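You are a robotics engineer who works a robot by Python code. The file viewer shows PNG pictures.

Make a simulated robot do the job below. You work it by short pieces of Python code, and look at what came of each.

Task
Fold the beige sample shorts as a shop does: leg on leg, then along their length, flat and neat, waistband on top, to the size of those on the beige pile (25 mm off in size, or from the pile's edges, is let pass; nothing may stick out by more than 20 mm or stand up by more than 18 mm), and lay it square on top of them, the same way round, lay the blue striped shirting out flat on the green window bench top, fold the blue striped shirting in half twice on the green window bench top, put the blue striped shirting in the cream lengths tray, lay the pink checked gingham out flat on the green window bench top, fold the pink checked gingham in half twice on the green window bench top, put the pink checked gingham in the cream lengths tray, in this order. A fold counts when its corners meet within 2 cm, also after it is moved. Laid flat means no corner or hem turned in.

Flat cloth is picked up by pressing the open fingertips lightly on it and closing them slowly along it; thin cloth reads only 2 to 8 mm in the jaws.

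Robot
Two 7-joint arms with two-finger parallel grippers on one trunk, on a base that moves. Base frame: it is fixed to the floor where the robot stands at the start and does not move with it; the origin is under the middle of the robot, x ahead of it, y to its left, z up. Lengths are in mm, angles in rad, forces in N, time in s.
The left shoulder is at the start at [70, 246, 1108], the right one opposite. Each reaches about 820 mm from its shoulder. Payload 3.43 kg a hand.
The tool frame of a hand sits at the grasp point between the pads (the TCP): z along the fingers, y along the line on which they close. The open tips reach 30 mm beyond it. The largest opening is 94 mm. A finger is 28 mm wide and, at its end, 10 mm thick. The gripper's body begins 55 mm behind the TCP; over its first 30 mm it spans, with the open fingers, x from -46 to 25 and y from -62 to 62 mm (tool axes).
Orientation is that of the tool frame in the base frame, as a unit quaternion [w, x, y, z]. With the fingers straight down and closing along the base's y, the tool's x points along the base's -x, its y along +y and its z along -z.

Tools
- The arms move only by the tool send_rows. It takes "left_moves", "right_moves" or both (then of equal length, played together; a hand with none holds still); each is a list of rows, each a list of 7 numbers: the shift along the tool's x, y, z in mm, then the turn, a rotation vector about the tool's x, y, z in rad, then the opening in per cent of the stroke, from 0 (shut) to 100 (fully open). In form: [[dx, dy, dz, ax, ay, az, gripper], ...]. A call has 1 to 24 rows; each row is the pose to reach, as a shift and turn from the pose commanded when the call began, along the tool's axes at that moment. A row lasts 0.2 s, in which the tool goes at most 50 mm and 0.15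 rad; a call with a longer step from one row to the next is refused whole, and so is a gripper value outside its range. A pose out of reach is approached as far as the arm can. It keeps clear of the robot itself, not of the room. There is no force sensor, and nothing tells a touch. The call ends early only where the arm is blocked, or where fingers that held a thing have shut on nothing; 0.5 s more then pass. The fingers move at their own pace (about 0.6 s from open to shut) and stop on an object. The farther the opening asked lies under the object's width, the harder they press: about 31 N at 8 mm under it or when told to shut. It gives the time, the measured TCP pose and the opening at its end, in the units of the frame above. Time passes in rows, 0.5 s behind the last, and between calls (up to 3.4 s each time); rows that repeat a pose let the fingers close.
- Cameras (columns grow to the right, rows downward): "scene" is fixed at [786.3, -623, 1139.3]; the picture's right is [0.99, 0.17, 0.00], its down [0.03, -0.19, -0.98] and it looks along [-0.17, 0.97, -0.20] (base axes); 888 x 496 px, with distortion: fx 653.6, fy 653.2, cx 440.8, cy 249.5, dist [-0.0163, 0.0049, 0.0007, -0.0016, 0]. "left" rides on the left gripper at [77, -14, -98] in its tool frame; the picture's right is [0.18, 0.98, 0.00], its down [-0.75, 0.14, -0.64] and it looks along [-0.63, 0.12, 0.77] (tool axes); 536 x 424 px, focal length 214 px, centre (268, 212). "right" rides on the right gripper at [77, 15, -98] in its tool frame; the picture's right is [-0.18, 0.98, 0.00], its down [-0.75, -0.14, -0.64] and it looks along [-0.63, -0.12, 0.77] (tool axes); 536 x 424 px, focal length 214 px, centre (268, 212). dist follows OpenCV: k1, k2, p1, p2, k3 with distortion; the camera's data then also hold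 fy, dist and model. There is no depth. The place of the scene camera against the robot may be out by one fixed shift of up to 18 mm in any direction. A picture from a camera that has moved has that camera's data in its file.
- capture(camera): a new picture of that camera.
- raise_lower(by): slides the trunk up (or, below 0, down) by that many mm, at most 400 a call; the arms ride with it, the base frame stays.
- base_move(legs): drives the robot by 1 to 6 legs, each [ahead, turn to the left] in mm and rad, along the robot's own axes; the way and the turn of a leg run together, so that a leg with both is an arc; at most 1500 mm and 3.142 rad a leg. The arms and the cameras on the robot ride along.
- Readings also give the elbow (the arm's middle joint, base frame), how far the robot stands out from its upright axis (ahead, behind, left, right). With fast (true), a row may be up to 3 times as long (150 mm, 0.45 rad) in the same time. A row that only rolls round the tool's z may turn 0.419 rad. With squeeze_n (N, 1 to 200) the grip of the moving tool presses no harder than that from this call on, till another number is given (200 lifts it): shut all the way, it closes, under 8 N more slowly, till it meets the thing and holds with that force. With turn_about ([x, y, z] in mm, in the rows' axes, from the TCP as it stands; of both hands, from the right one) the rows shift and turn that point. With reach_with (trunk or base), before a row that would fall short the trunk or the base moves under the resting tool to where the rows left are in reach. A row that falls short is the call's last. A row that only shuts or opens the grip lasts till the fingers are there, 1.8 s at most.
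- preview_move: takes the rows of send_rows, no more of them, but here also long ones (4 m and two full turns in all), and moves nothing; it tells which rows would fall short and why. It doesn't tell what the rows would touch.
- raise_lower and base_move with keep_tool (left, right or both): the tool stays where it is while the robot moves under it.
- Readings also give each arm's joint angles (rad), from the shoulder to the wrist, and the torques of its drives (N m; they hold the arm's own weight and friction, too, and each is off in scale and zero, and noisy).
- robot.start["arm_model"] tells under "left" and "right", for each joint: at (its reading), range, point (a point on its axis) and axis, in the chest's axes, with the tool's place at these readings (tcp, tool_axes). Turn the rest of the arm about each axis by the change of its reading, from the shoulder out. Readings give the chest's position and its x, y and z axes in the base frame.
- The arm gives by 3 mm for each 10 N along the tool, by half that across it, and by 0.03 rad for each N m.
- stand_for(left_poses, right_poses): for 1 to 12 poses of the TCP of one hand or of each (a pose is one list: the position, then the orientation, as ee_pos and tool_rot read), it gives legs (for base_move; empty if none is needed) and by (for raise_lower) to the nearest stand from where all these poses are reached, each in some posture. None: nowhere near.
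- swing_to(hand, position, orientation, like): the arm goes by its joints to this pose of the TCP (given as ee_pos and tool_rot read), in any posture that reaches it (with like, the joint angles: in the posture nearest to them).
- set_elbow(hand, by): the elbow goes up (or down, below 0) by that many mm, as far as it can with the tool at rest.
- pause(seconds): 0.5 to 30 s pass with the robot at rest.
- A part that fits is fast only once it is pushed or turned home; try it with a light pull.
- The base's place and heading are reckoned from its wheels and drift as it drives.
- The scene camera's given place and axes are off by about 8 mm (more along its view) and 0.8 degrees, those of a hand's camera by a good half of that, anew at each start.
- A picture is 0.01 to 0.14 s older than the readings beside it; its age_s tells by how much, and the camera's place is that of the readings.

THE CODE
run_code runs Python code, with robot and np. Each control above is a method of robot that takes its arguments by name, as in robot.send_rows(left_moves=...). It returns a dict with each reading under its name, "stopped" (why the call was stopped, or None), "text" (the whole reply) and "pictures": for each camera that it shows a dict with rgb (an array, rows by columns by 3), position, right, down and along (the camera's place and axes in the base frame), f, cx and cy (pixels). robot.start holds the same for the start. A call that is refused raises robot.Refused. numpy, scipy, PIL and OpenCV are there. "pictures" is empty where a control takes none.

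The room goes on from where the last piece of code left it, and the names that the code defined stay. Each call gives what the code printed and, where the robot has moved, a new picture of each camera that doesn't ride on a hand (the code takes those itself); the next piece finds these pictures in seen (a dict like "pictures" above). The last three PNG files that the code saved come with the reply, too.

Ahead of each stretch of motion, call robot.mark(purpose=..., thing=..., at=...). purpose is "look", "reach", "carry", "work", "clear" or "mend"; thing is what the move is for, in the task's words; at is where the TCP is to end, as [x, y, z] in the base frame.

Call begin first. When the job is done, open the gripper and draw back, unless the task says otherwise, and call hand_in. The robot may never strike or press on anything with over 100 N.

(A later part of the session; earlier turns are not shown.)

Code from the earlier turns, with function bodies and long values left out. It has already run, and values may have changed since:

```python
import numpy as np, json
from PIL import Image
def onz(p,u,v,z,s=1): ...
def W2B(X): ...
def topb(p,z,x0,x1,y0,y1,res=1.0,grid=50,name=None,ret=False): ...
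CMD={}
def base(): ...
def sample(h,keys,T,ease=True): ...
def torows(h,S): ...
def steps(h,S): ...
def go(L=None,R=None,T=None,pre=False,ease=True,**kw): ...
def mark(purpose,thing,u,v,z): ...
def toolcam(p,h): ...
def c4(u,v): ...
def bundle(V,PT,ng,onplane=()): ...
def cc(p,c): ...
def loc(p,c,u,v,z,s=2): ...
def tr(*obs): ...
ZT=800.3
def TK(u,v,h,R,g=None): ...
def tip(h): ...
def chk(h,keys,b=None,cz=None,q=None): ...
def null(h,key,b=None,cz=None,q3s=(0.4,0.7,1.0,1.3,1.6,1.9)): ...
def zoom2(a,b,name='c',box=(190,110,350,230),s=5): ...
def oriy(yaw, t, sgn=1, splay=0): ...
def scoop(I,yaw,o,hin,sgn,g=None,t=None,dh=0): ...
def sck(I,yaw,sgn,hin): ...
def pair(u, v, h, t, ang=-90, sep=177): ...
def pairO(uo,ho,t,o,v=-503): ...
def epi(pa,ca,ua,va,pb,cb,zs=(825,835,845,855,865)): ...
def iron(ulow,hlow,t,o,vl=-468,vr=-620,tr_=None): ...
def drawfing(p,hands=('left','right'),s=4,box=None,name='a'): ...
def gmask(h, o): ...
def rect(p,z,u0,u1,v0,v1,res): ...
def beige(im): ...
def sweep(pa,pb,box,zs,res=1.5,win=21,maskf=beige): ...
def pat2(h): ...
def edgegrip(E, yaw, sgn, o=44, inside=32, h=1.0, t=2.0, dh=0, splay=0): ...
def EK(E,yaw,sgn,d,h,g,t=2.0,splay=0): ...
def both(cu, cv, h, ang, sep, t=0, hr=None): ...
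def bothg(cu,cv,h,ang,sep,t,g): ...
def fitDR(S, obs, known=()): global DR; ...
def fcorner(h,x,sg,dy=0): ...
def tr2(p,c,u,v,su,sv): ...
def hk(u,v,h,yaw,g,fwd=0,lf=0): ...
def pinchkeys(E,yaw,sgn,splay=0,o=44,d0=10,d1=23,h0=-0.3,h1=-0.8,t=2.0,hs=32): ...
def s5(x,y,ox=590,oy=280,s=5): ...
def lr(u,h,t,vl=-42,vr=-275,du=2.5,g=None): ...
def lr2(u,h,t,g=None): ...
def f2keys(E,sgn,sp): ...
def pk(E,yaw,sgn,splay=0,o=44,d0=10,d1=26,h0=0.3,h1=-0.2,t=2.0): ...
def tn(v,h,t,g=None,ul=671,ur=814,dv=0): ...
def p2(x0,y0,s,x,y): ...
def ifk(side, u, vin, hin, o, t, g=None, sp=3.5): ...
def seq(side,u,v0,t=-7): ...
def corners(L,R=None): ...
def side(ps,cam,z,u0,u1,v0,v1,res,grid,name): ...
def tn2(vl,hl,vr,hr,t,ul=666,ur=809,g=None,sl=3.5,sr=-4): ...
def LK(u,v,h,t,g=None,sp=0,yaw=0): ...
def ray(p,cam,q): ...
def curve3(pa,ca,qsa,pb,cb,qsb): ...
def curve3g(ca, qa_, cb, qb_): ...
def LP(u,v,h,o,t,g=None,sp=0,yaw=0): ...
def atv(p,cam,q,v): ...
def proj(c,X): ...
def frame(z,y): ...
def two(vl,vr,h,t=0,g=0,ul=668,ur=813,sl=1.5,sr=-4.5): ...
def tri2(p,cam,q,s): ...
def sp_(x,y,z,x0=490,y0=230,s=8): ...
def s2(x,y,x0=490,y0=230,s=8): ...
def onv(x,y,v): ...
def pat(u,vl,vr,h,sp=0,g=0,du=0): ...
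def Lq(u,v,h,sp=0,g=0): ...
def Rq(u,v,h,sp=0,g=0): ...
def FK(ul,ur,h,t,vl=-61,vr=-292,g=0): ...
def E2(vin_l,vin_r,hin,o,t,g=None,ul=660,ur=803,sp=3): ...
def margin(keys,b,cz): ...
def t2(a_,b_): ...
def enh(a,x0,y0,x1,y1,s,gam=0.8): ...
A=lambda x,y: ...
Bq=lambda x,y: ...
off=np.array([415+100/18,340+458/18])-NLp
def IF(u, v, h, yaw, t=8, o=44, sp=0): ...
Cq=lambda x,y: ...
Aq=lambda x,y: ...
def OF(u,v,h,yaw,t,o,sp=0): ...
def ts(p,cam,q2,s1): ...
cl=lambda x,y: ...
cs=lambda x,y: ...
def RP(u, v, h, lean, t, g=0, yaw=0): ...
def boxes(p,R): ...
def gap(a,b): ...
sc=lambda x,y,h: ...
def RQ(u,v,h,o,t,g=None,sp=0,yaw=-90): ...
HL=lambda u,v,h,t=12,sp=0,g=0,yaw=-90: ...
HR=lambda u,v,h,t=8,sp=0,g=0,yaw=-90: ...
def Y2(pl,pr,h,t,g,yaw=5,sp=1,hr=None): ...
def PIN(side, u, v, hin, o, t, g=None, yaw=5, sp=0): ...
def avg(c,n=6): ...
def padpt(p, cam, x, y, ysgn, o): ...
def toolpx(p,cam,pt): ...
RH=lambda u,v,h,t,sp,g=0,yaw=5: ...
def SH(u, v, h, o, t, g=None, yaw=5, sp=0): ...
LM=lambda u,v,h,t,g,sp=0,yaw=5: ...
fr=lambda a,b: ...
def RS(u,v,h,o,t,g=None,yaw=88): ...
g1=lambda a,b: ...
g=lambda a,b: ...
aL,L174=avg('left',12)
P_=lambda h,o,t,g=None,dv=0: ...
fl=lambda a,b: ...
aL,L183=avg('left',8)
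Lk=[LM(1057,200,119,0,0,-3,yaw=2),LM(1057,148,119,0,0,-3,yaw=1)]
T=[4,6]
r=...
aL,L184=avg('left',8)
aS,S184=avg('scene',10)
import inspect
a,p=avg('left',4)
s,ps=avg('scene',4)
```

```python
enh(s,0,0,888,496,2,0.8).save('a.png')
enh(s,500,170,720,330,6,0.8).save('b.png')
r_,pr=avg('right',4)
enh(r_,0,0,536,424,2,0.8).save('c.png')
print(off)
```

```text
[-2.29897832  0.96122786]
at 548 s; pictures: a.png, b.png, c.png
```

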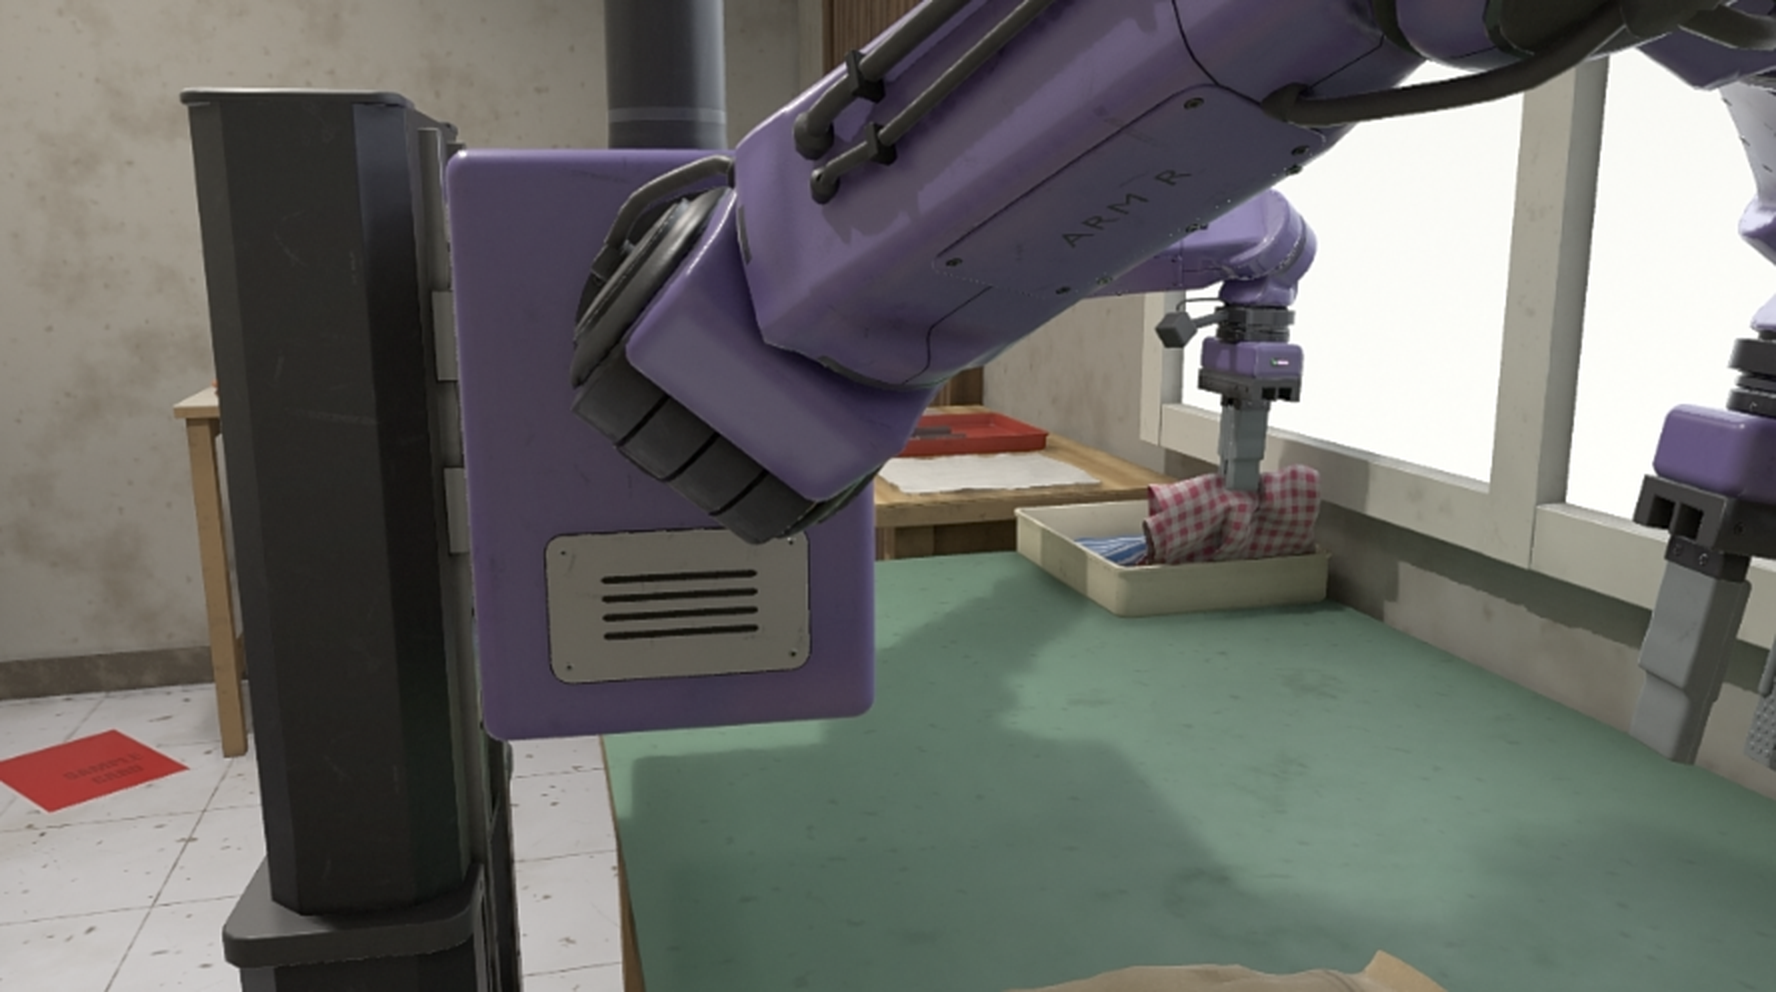

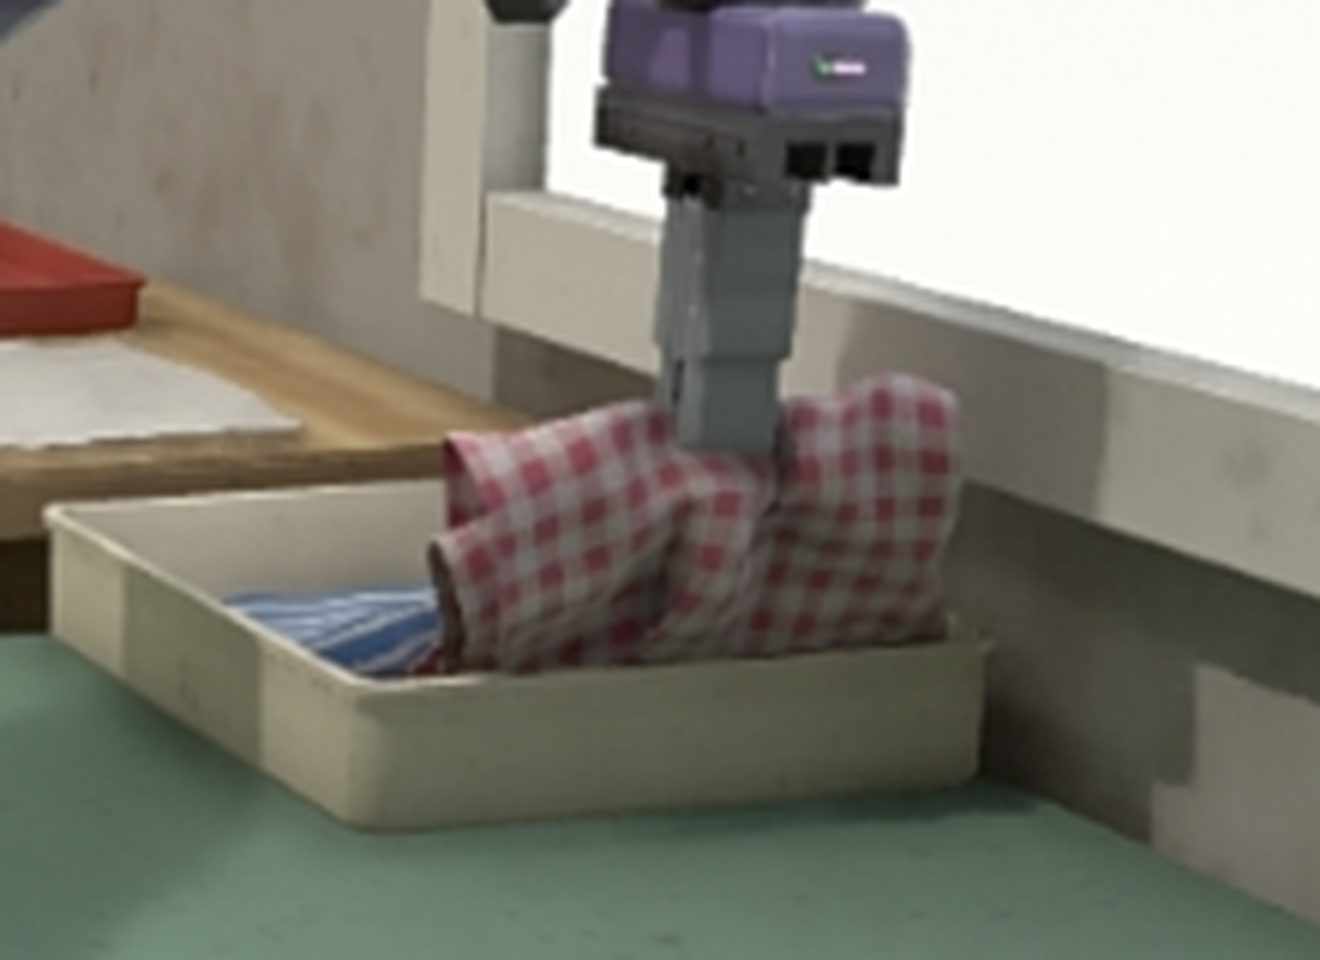

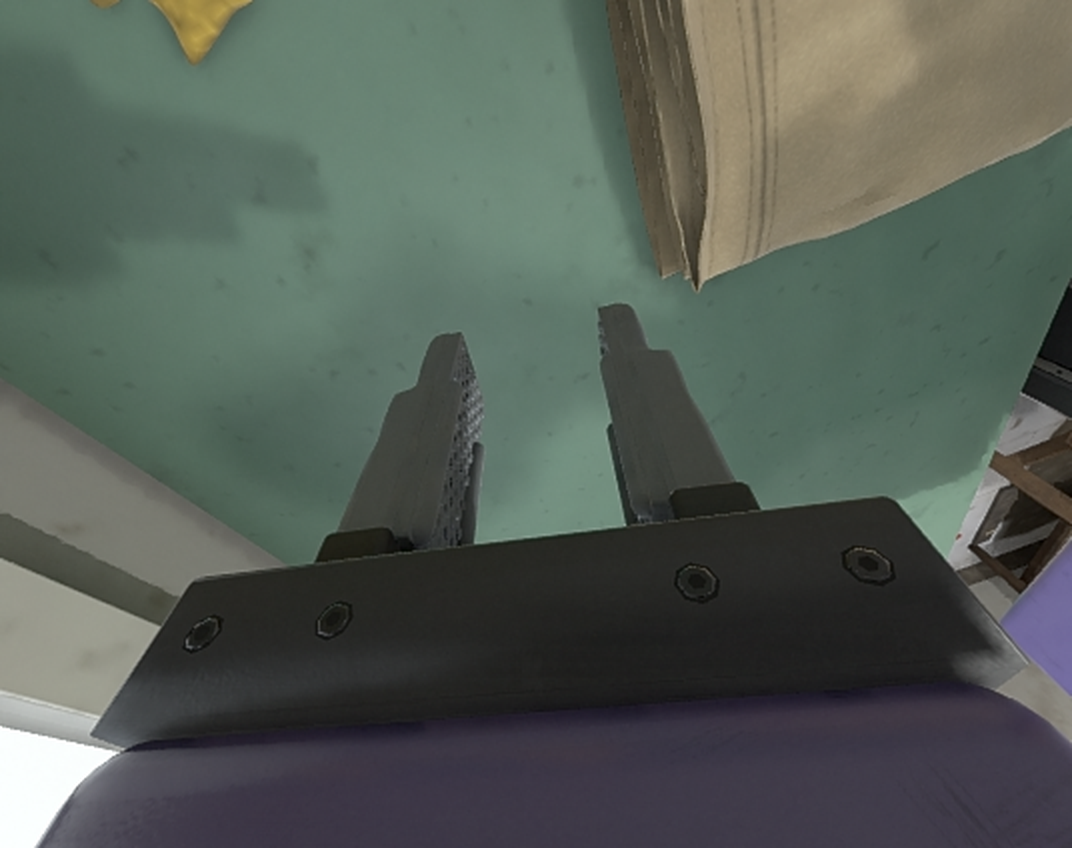

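```python
a,p=avg('left',10)
enh(a,225,15,375,225,6,0.8).save('a.png')
for z in (3,20,40): print(z,[loc(p,'left',*q,ZT+z)[:2] for q in [(694,150),(690,240),(655,330),(598,415),(655,142)]])
print(W2B(p['position'])-[0,0,ZT])
```

```text
3 [array([981.3, 215.7]), array([1021.2,  231.2]), array([1075.8,  231.8]), array([1146.4,  215.5]), array([982.1, 195.5])]
20 [array([981.1, 210.1]), array([1018.3,  224.6]), array([1069.2,  225.1]), array([1135. ,  209.9]), array([981.9, 191.3])]
40 [array([980.9, 203.5]), array([1014.9,  216.7]), array([1061.5,  217.2]), array([1121.6,  203.3]), array([981.6, 186.3])]
[985.99044204 131.60117099 250.6       ]
at 548 s; pictures: a.png
```

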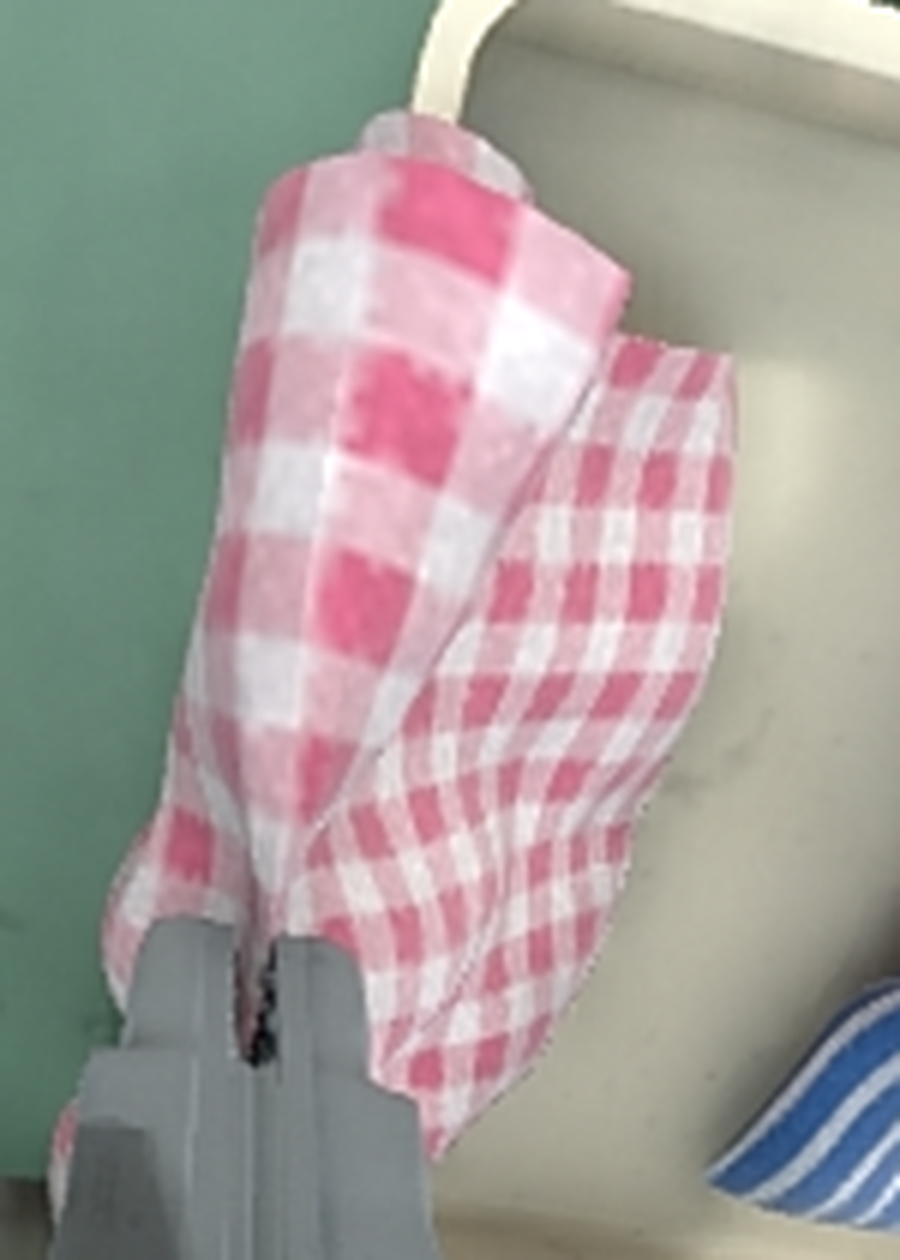

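```python
import re
names=[k for k in globals() if re.match(r'^[LSR]\d+$',k)]
ims=[enh(globals()[k]['rgb'].astype(float),150,0,400,260,3,0.8) for k in ('L181','L182','L183','L184')]
W=Image.new('RGB',(1500,1560))
for i,im in enumerate(ims): W.paste(im,((i%2)*750,(i//2)*780))
W.save('a.png')
for k in ('L179','L180','L181','L182','L183','L184'): print(k,(W2B(globals()[k]['position'])-[0,0,ZT]).round())
ims=[enh(globals()[k]['rgb'].astype(float),500,170,720,330,4,0.8) for k in ('S181','S182','S183','S184')]
W=Image.new('RGB',(1760,1280))
for i,im in enumerate(ims): W.paste(im,((i%2)*880,(i//2)*640))
W.save('b.png')
```

```text
L179 [ 648. -205.  198.]
L180 [ 675. -169.  350.]
L181 [ 841. -230.  350.]
L182 [977. 198. 350.]
L183 [986. 228. 249.]
L184 [986. 132. 251.]
at 548 s; pictures: a.png, b.png
```

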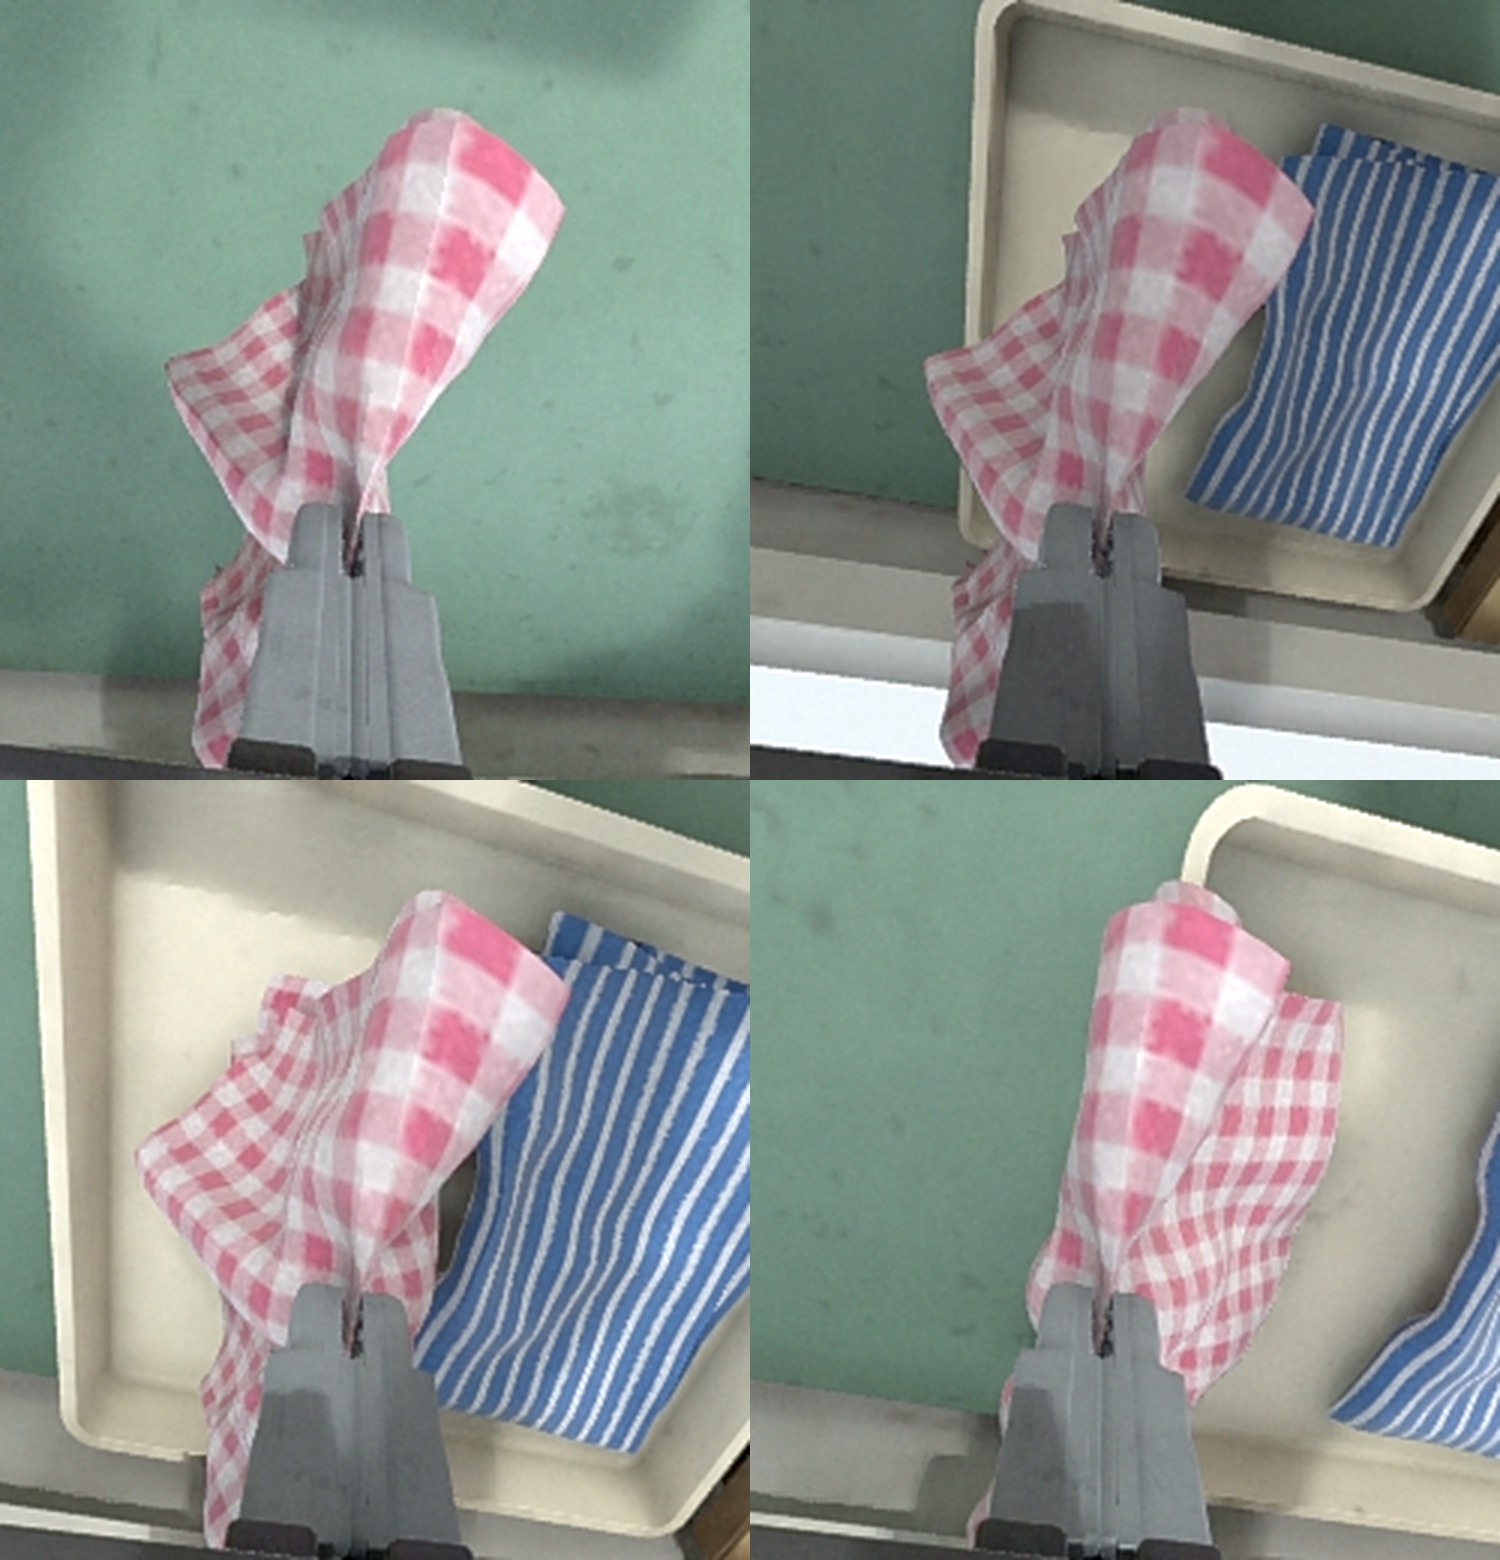

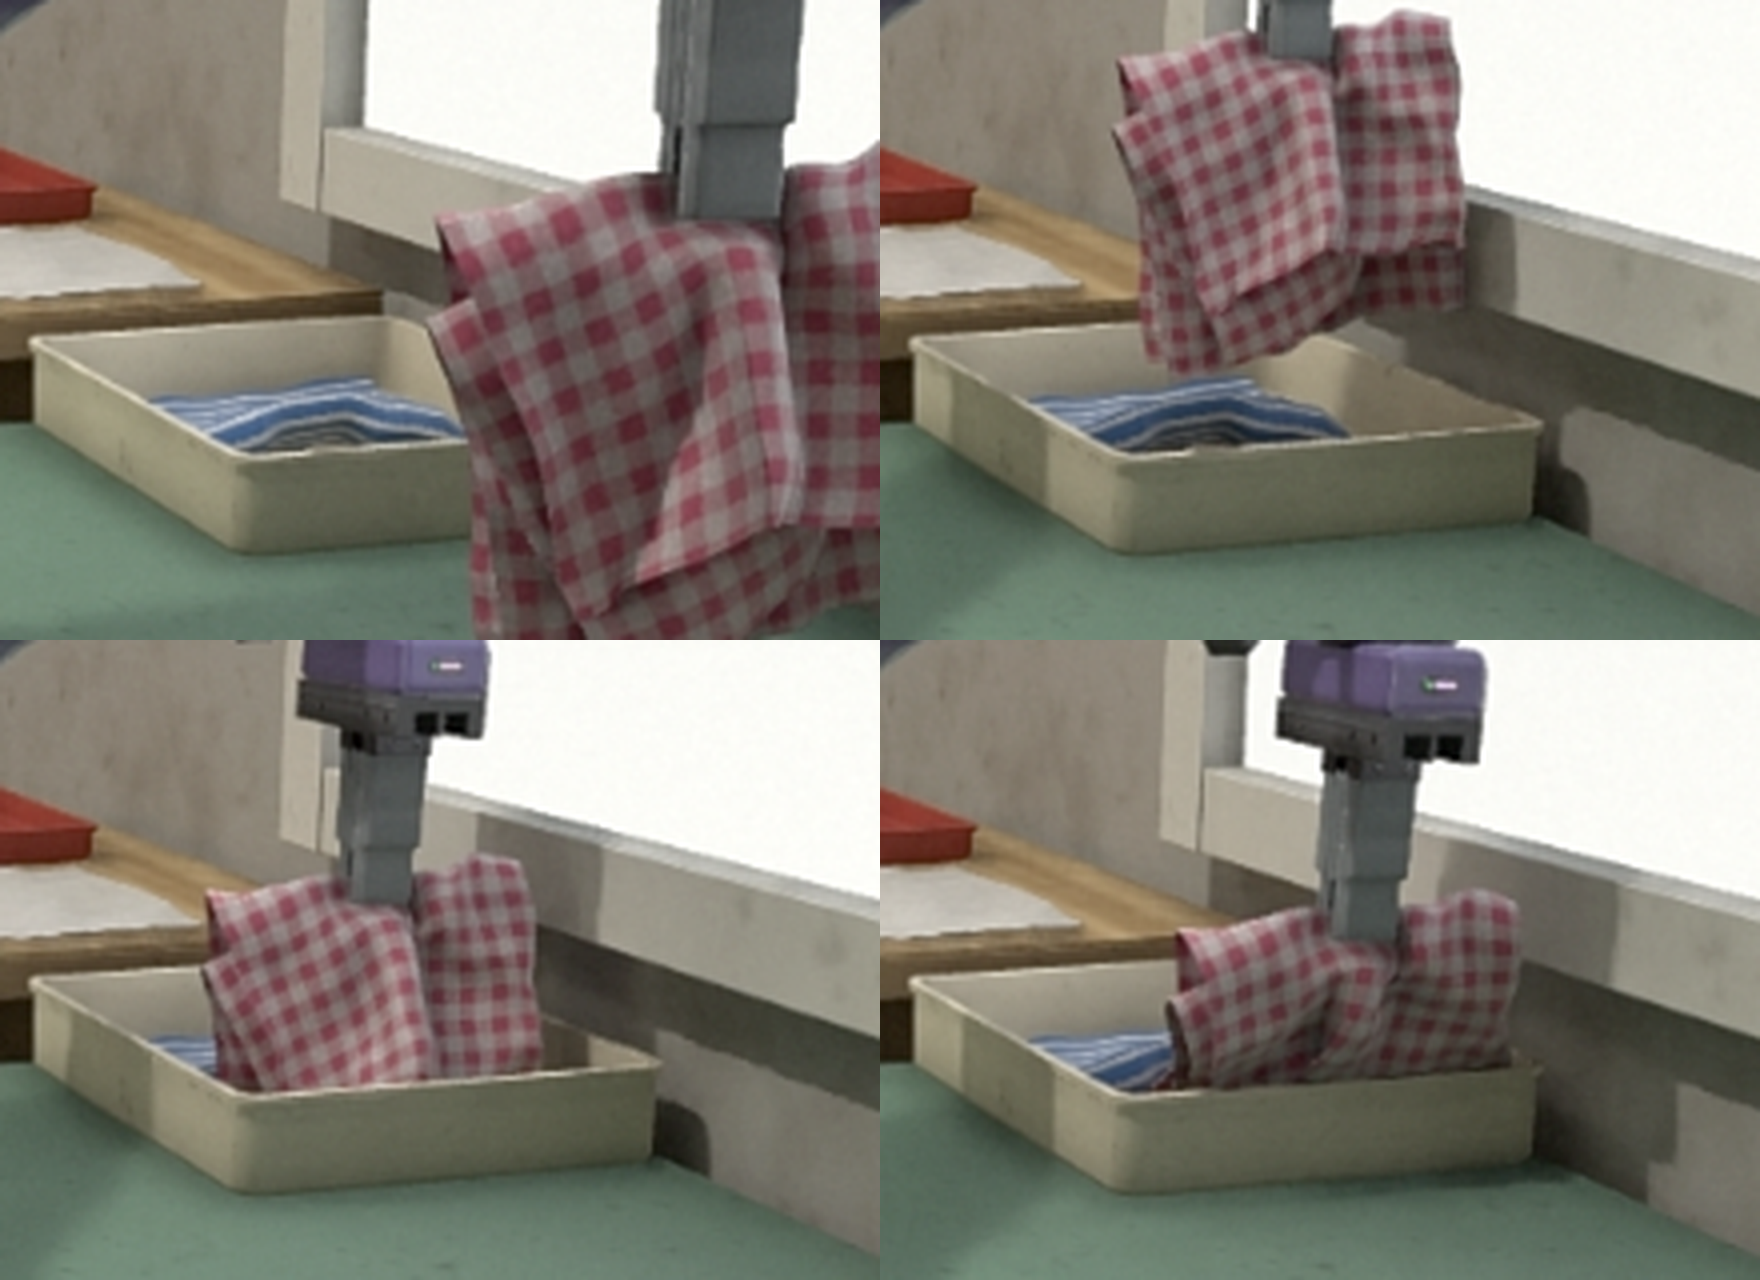

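```python
for k in ('L172','R172','L173','R173','L174','R174','L175','L176'): print(k,(W2B(globals()[k]['position'])-[0,0,ZT]).round())
ims=[enh(globals()[k]['rgb'].astype(float),0,0,536,424,1,0.8) for k in ('L172','R172','L173','R173','L174','R174','L175','L176','L177')]
W=Image.new('RGB',(536*3,424*3))
for i,im in enumerate(ims): W.paste(im,((i%3)*536,(i//3)*424))
W.save('a.png')
enh(a,300,55,365,150,12,0.8).save('b.png')
```

```text
L172 [ 567. -329.  130.]
R172 [ 869. -351.  131.]
L173 [ 567. -329.  130.]
R173 [ 886. -358.  135.]
L174 [ 647. -181.  176.]
R174 [ 776. -515.  272.]
L175 [ 649. -175.  132.]
L176 [ 649. -184.  131.]
at 548 s; pictures: a.png, b.png
```

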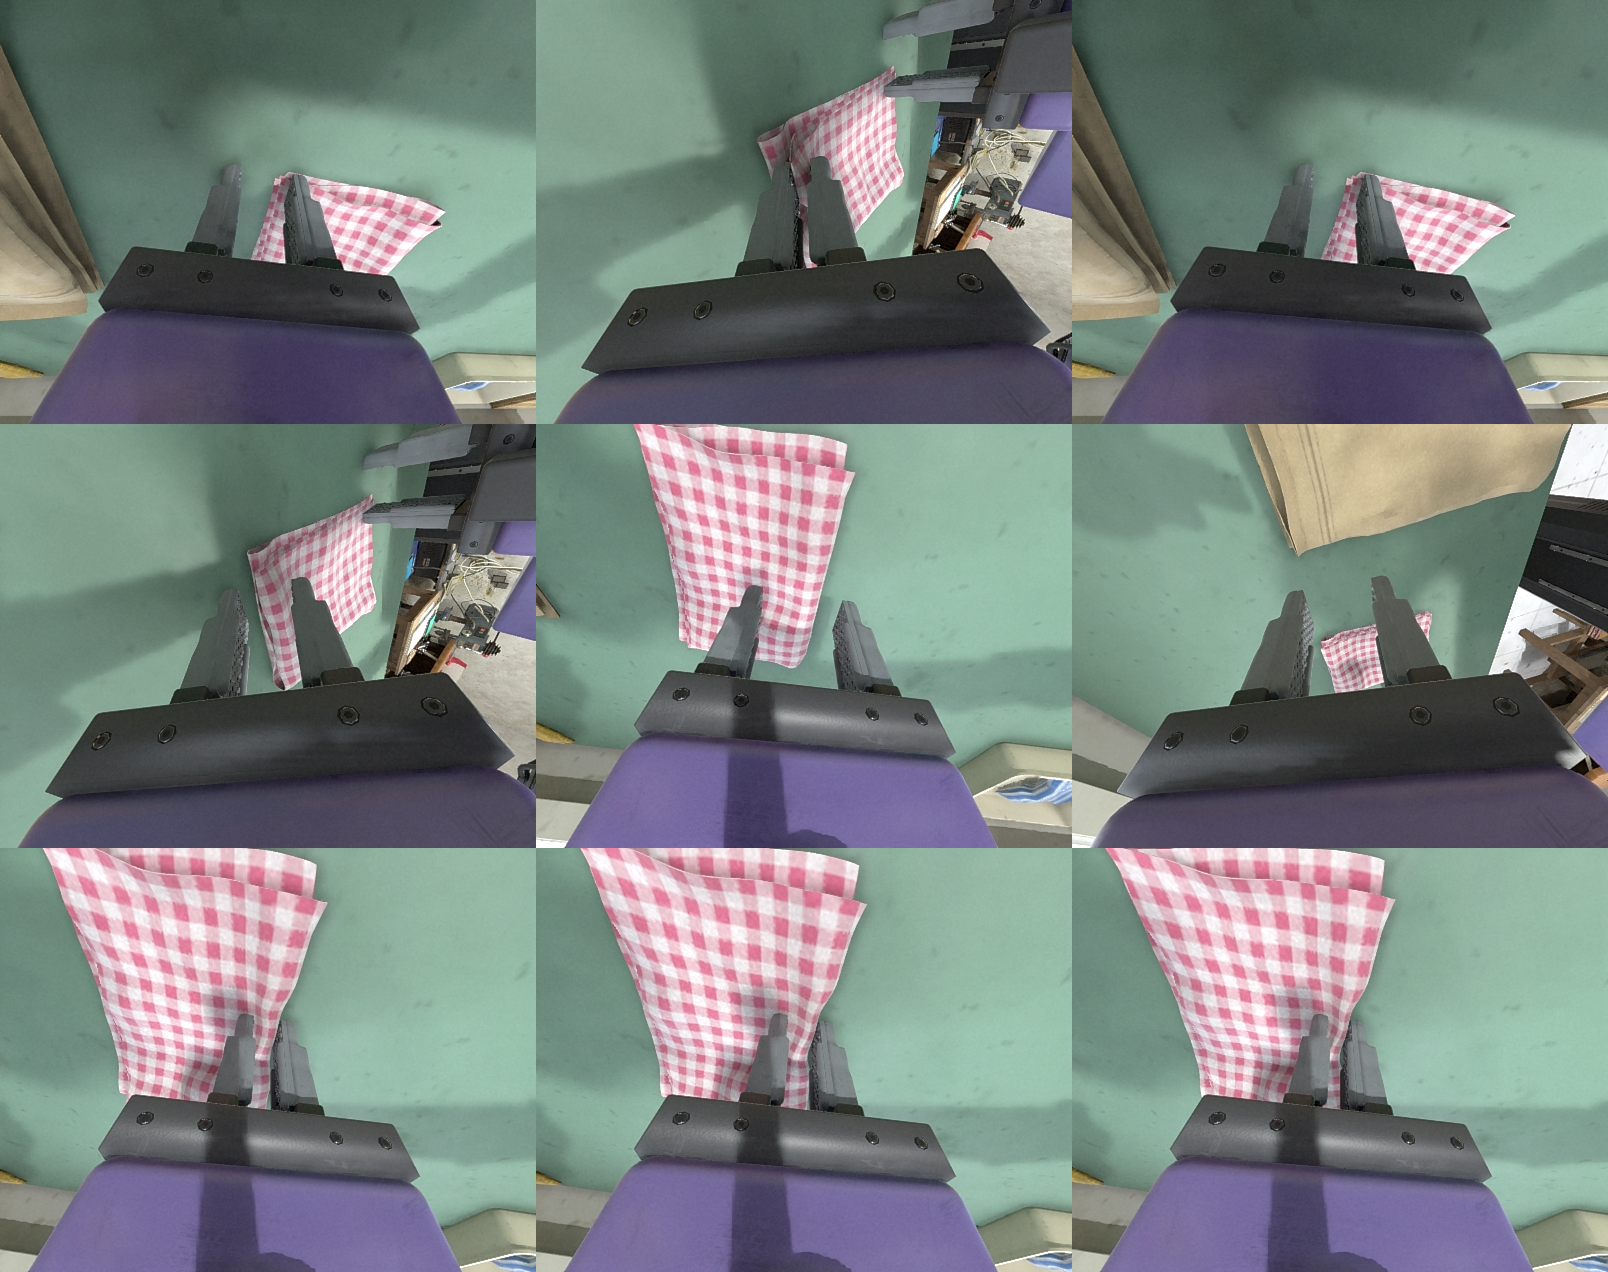

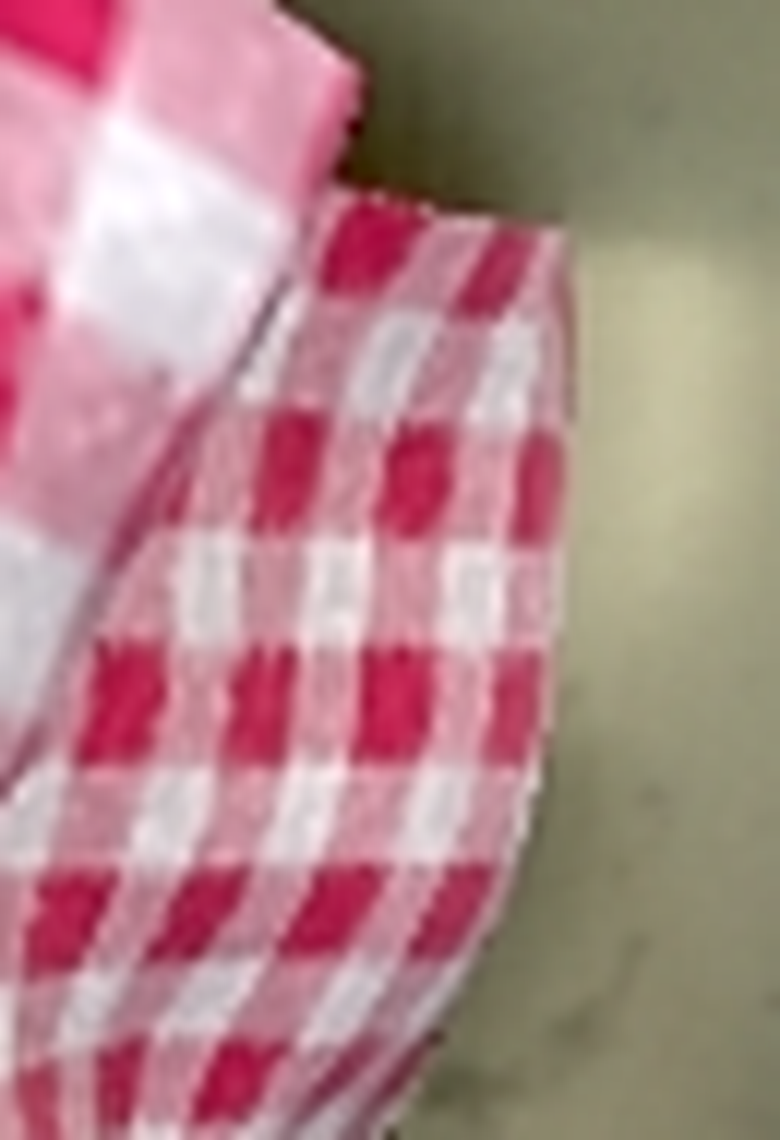

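```python
topb(cc(L174,'left'),ZT+8,600,830,-310,-140,res=0.25,grid=20,name='a.png')
for z in (3,15,30,45):
    P=[loc(p,'left',*p2(300,55,12,x,y),ZT+z)[:2] for x,y in [(415,480),(395,705),(335,910)]]
    print(z,P,np.linalg.norm(P[1]-P[0]).round(1),np.linalg.norm(P[2]-P[1]).round(1))
```

```text
3 [array([1000.4,  210.4]), array([1017.8,  215.6]), array([1036.1,  216.9])] 18.2 18.3
15 [array([999.3, 206.7]), array([1015.9,  211.6]), array([1033.3,  212.9])] 17.3 17.4
30 [array([998. , 202.1]), array([1013.6,  206.7]), array([1029.9,  207.9])] 16.3 16.3
45 [array([996.7, 197.4]), array([1011.2,  201.8]), array([1026.4,  202.9])] 15.2 15.2
at 548 s; pictures: a.png.png
```

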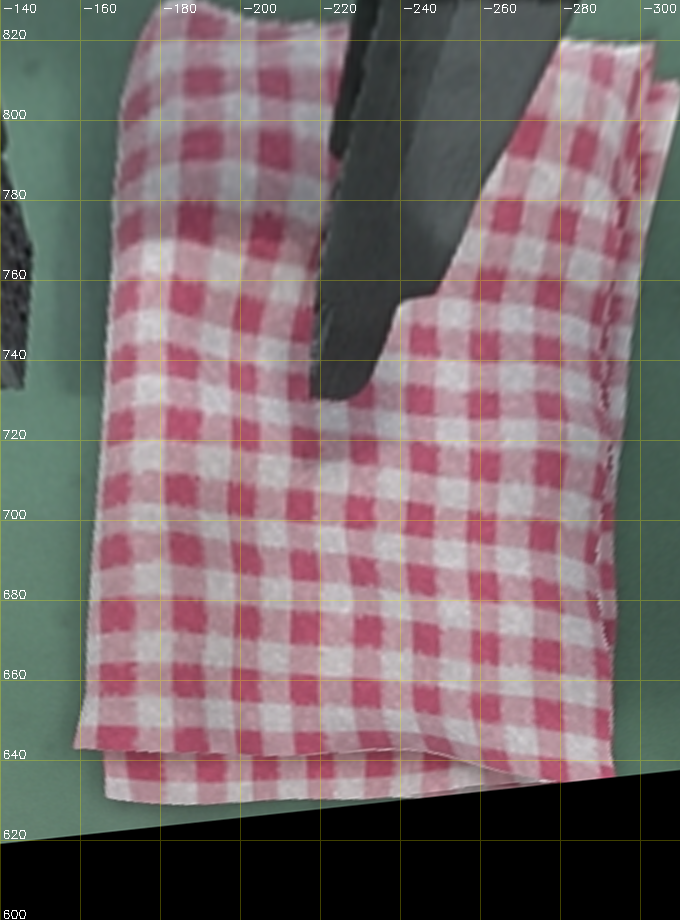

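```python
keys=[LM(1057,153,100,0,0,-3,yaw=1),LM(1057,178,95,0,0,-2,yaw=0.5),LM(1057,208,82,0,0,-1,yaw=0)]
T=[4,3,4]
r=go(keys,None,T,pre=True)
if 'short' not in r['text'] and steps('left',sample('left',keys,T))[1]<0.15:
    mark('carry','pink checked gingham',1057,208,ZT+112)
    r=go(keys,None,T)
    a,L185=avg('left',6);s,S185=avg('scene',4)
    print(tip('left'))
    enh(a,150,0,400,260,5,0.8).save('a.png');enh(s,500,170,720,330,5,0.8).save('b.png')
```

```text
rows 11 {'left': [9.869, 0.008]}
every row is in reach
rows 11 {'left': [9.869, 0.008]}
t 551.0 stopped None base [ 470.4 -193.1   -4.7] chest z 1103.9
left [1056.9  208.3  912.6] err [-0.6  0.3  0.3] rot err [-0.  -0.1  0. ] open 3.2 q [1.48, 1.11, 1.7, 1.34, -0.96, -1.98, 0.95] elbow [ 731.  279. 1093.]
right [ 897.3 -513.1  973.1] err [-0.4  0.4  0.6] rot err [0. 0. 0.] open 40.0 q [2.45, 0.92, 0.66, 1.87, -0.48, -1.72, -0.3] elbow [ 641. -675. 1235.]
[1056.4  208.3   82.3]
at 551 s; pictures: scene, a.png, b.png
```

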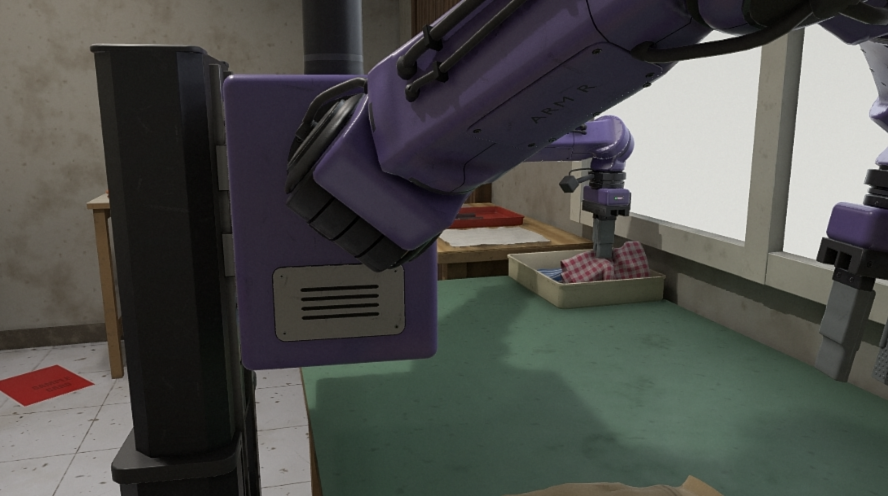

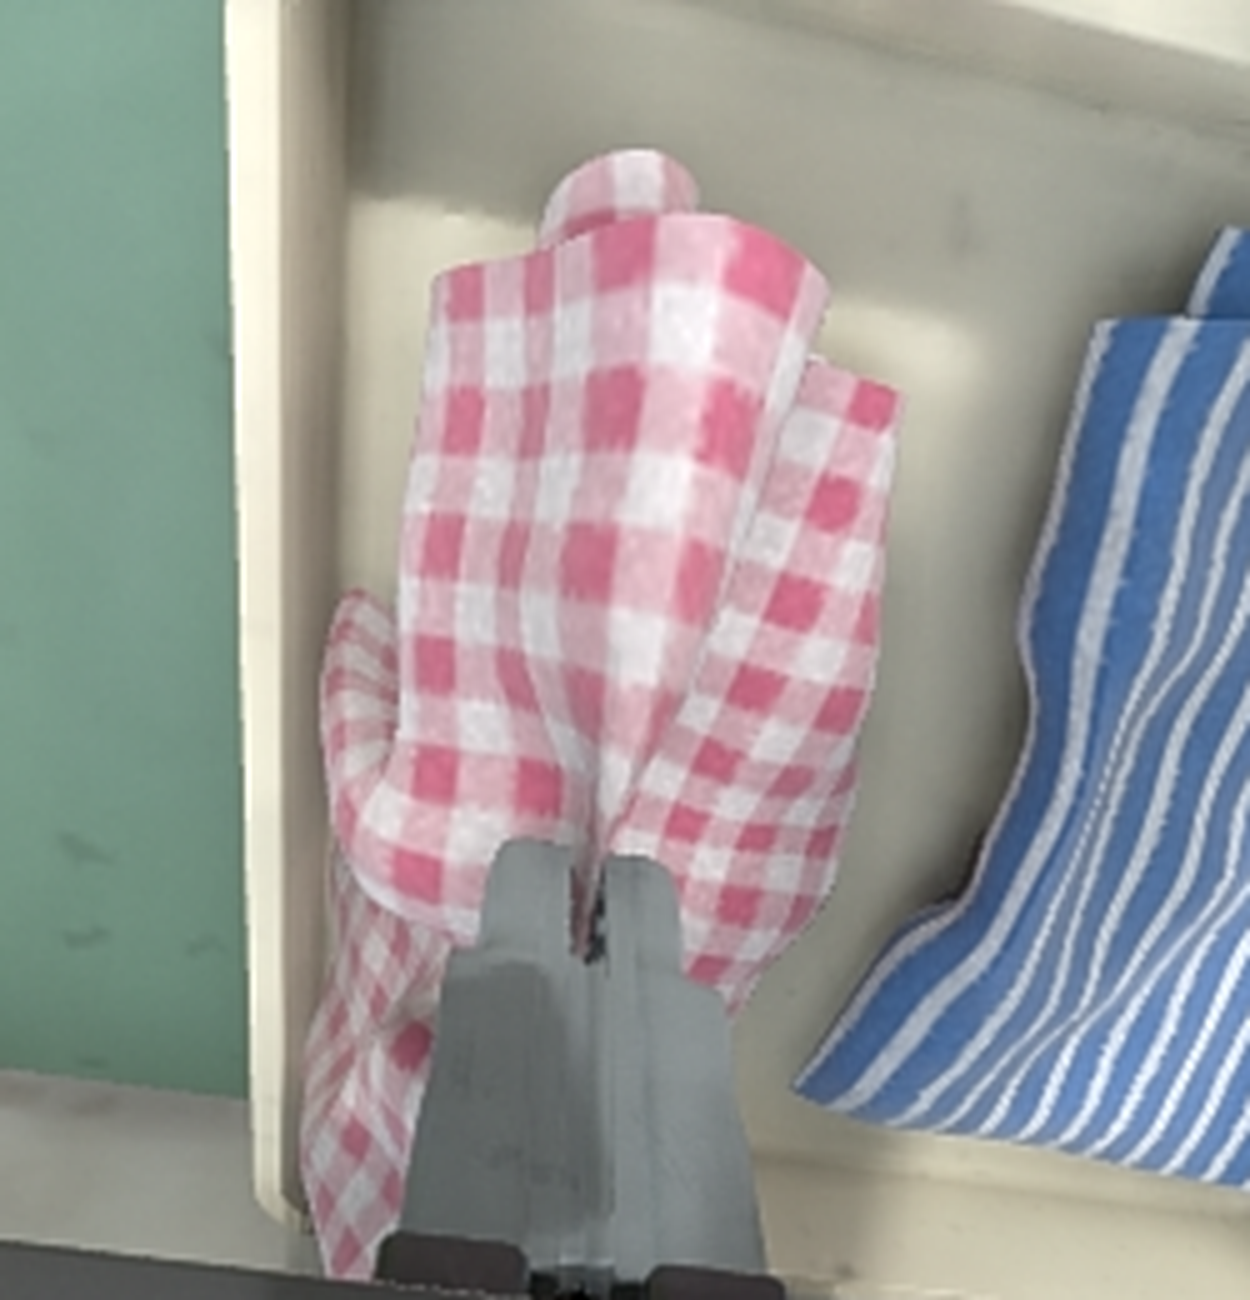

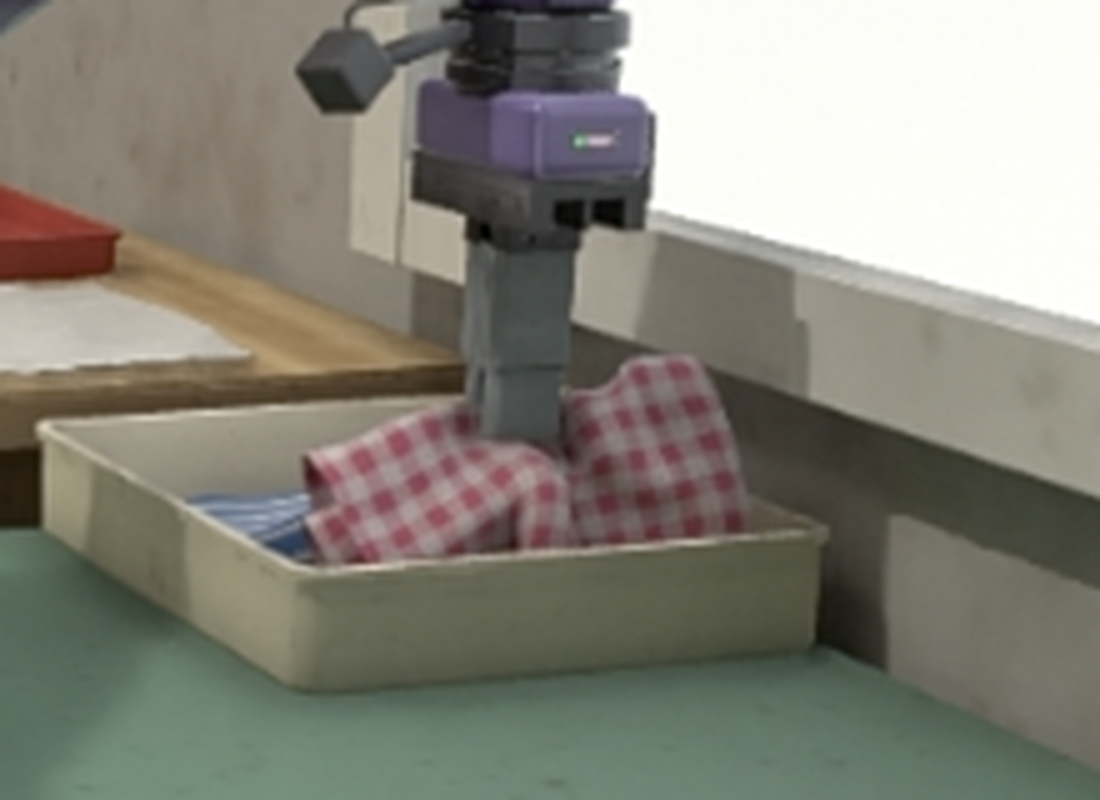

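```python
print(tip('left'),CMD['left'][2])
a,L185=avg('left',8)
enh(a,205,20,335,260,6,0.8).save('a.png')
def dep(p,q1,q2,x0=150,y0=0,s=5,per=15.2,n=1):
    out=[]
    for z in np.arange(0,130,1.):
        A=W2B(onz(cc(p,'left'),*p2(x0,y0,s,*q1),ZT+z,2));B=W2B(onz(cc(p,'left'),*p2(x0,y0,s,*q2),ZT+z,2))
        out.append((abs(np.linalg.norm(A-B)-n*per),z,A[:2].round(),B[:2].round()))
    return min(out,key=lambda o:o[0])[1:]
print('top bulge',dep(L185,(462,420),(435,665),n=2))
print('ridge',dep(L185,(615,405),(590,560)))
print('bottom',dep(L185,(833,502),(755,688),n=2))
for z in (3,20,40,60): print(z,[loc(L185,'left',*p2(150,0,5,*q),ZT+z)[:2] for q in [(437,277),(400,600),(352,592),(322,690),(905,395),(830,900),(630,150),(305,1130)]])
print(W2B(L185['position'])-[0,0,ZT])
```

```text
[1056.4  208.3   82.3] 0.0
top bulge (np.float64(63.0), array([999., 183.]), array([1029.,  183.]))
ridge (np.float64(86.0), array([991., 200.]), array([1006.,  201.]))
bottom (np.float64(31.0), array([1004.,  239.]), array([1034.,  235.]))
3 [array([989.3, 172.6]), array([1039.7,  170.5]), array([1039.9,  161.6]), array([1059.6,  156.6]), array([990.6, 251.8]), array([1086.6,  271.1]), array([968.4, 199.6]), array([1180.4,  155.8])]
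20 [array([988. , 174.4]), array([1034.4,  172.5]), array([1034.6,  164.2]), array([1052.8,  159.7]), array([989.3, 247.2]), array([1077.6,  265. ]), array([968.9, 199.2]), array([1163.9,  158.9])]
40 [array([986.6, 176.5]), array([1028.2,  174.7]), array([1028.4,  167.4]), array([1044.7,  163.3]), array([987.8, 241.8]), array([1067. ,  257.7]), array([969.4, 198.7]), array([1144.4,  162.6])]
60 [array([985.2, 178.5]), array([1022.,  177.]), array([1022.2,  170.5]), array([1036.6,  166.9]), array([986.2, 236.4]), array([1056.3,  250.5]), array([970. , 198.3]), array([1124.9,  166.3])]
[981.7513091  193.06790795 211.5       ]
at 551 s; pictures: a.png
```

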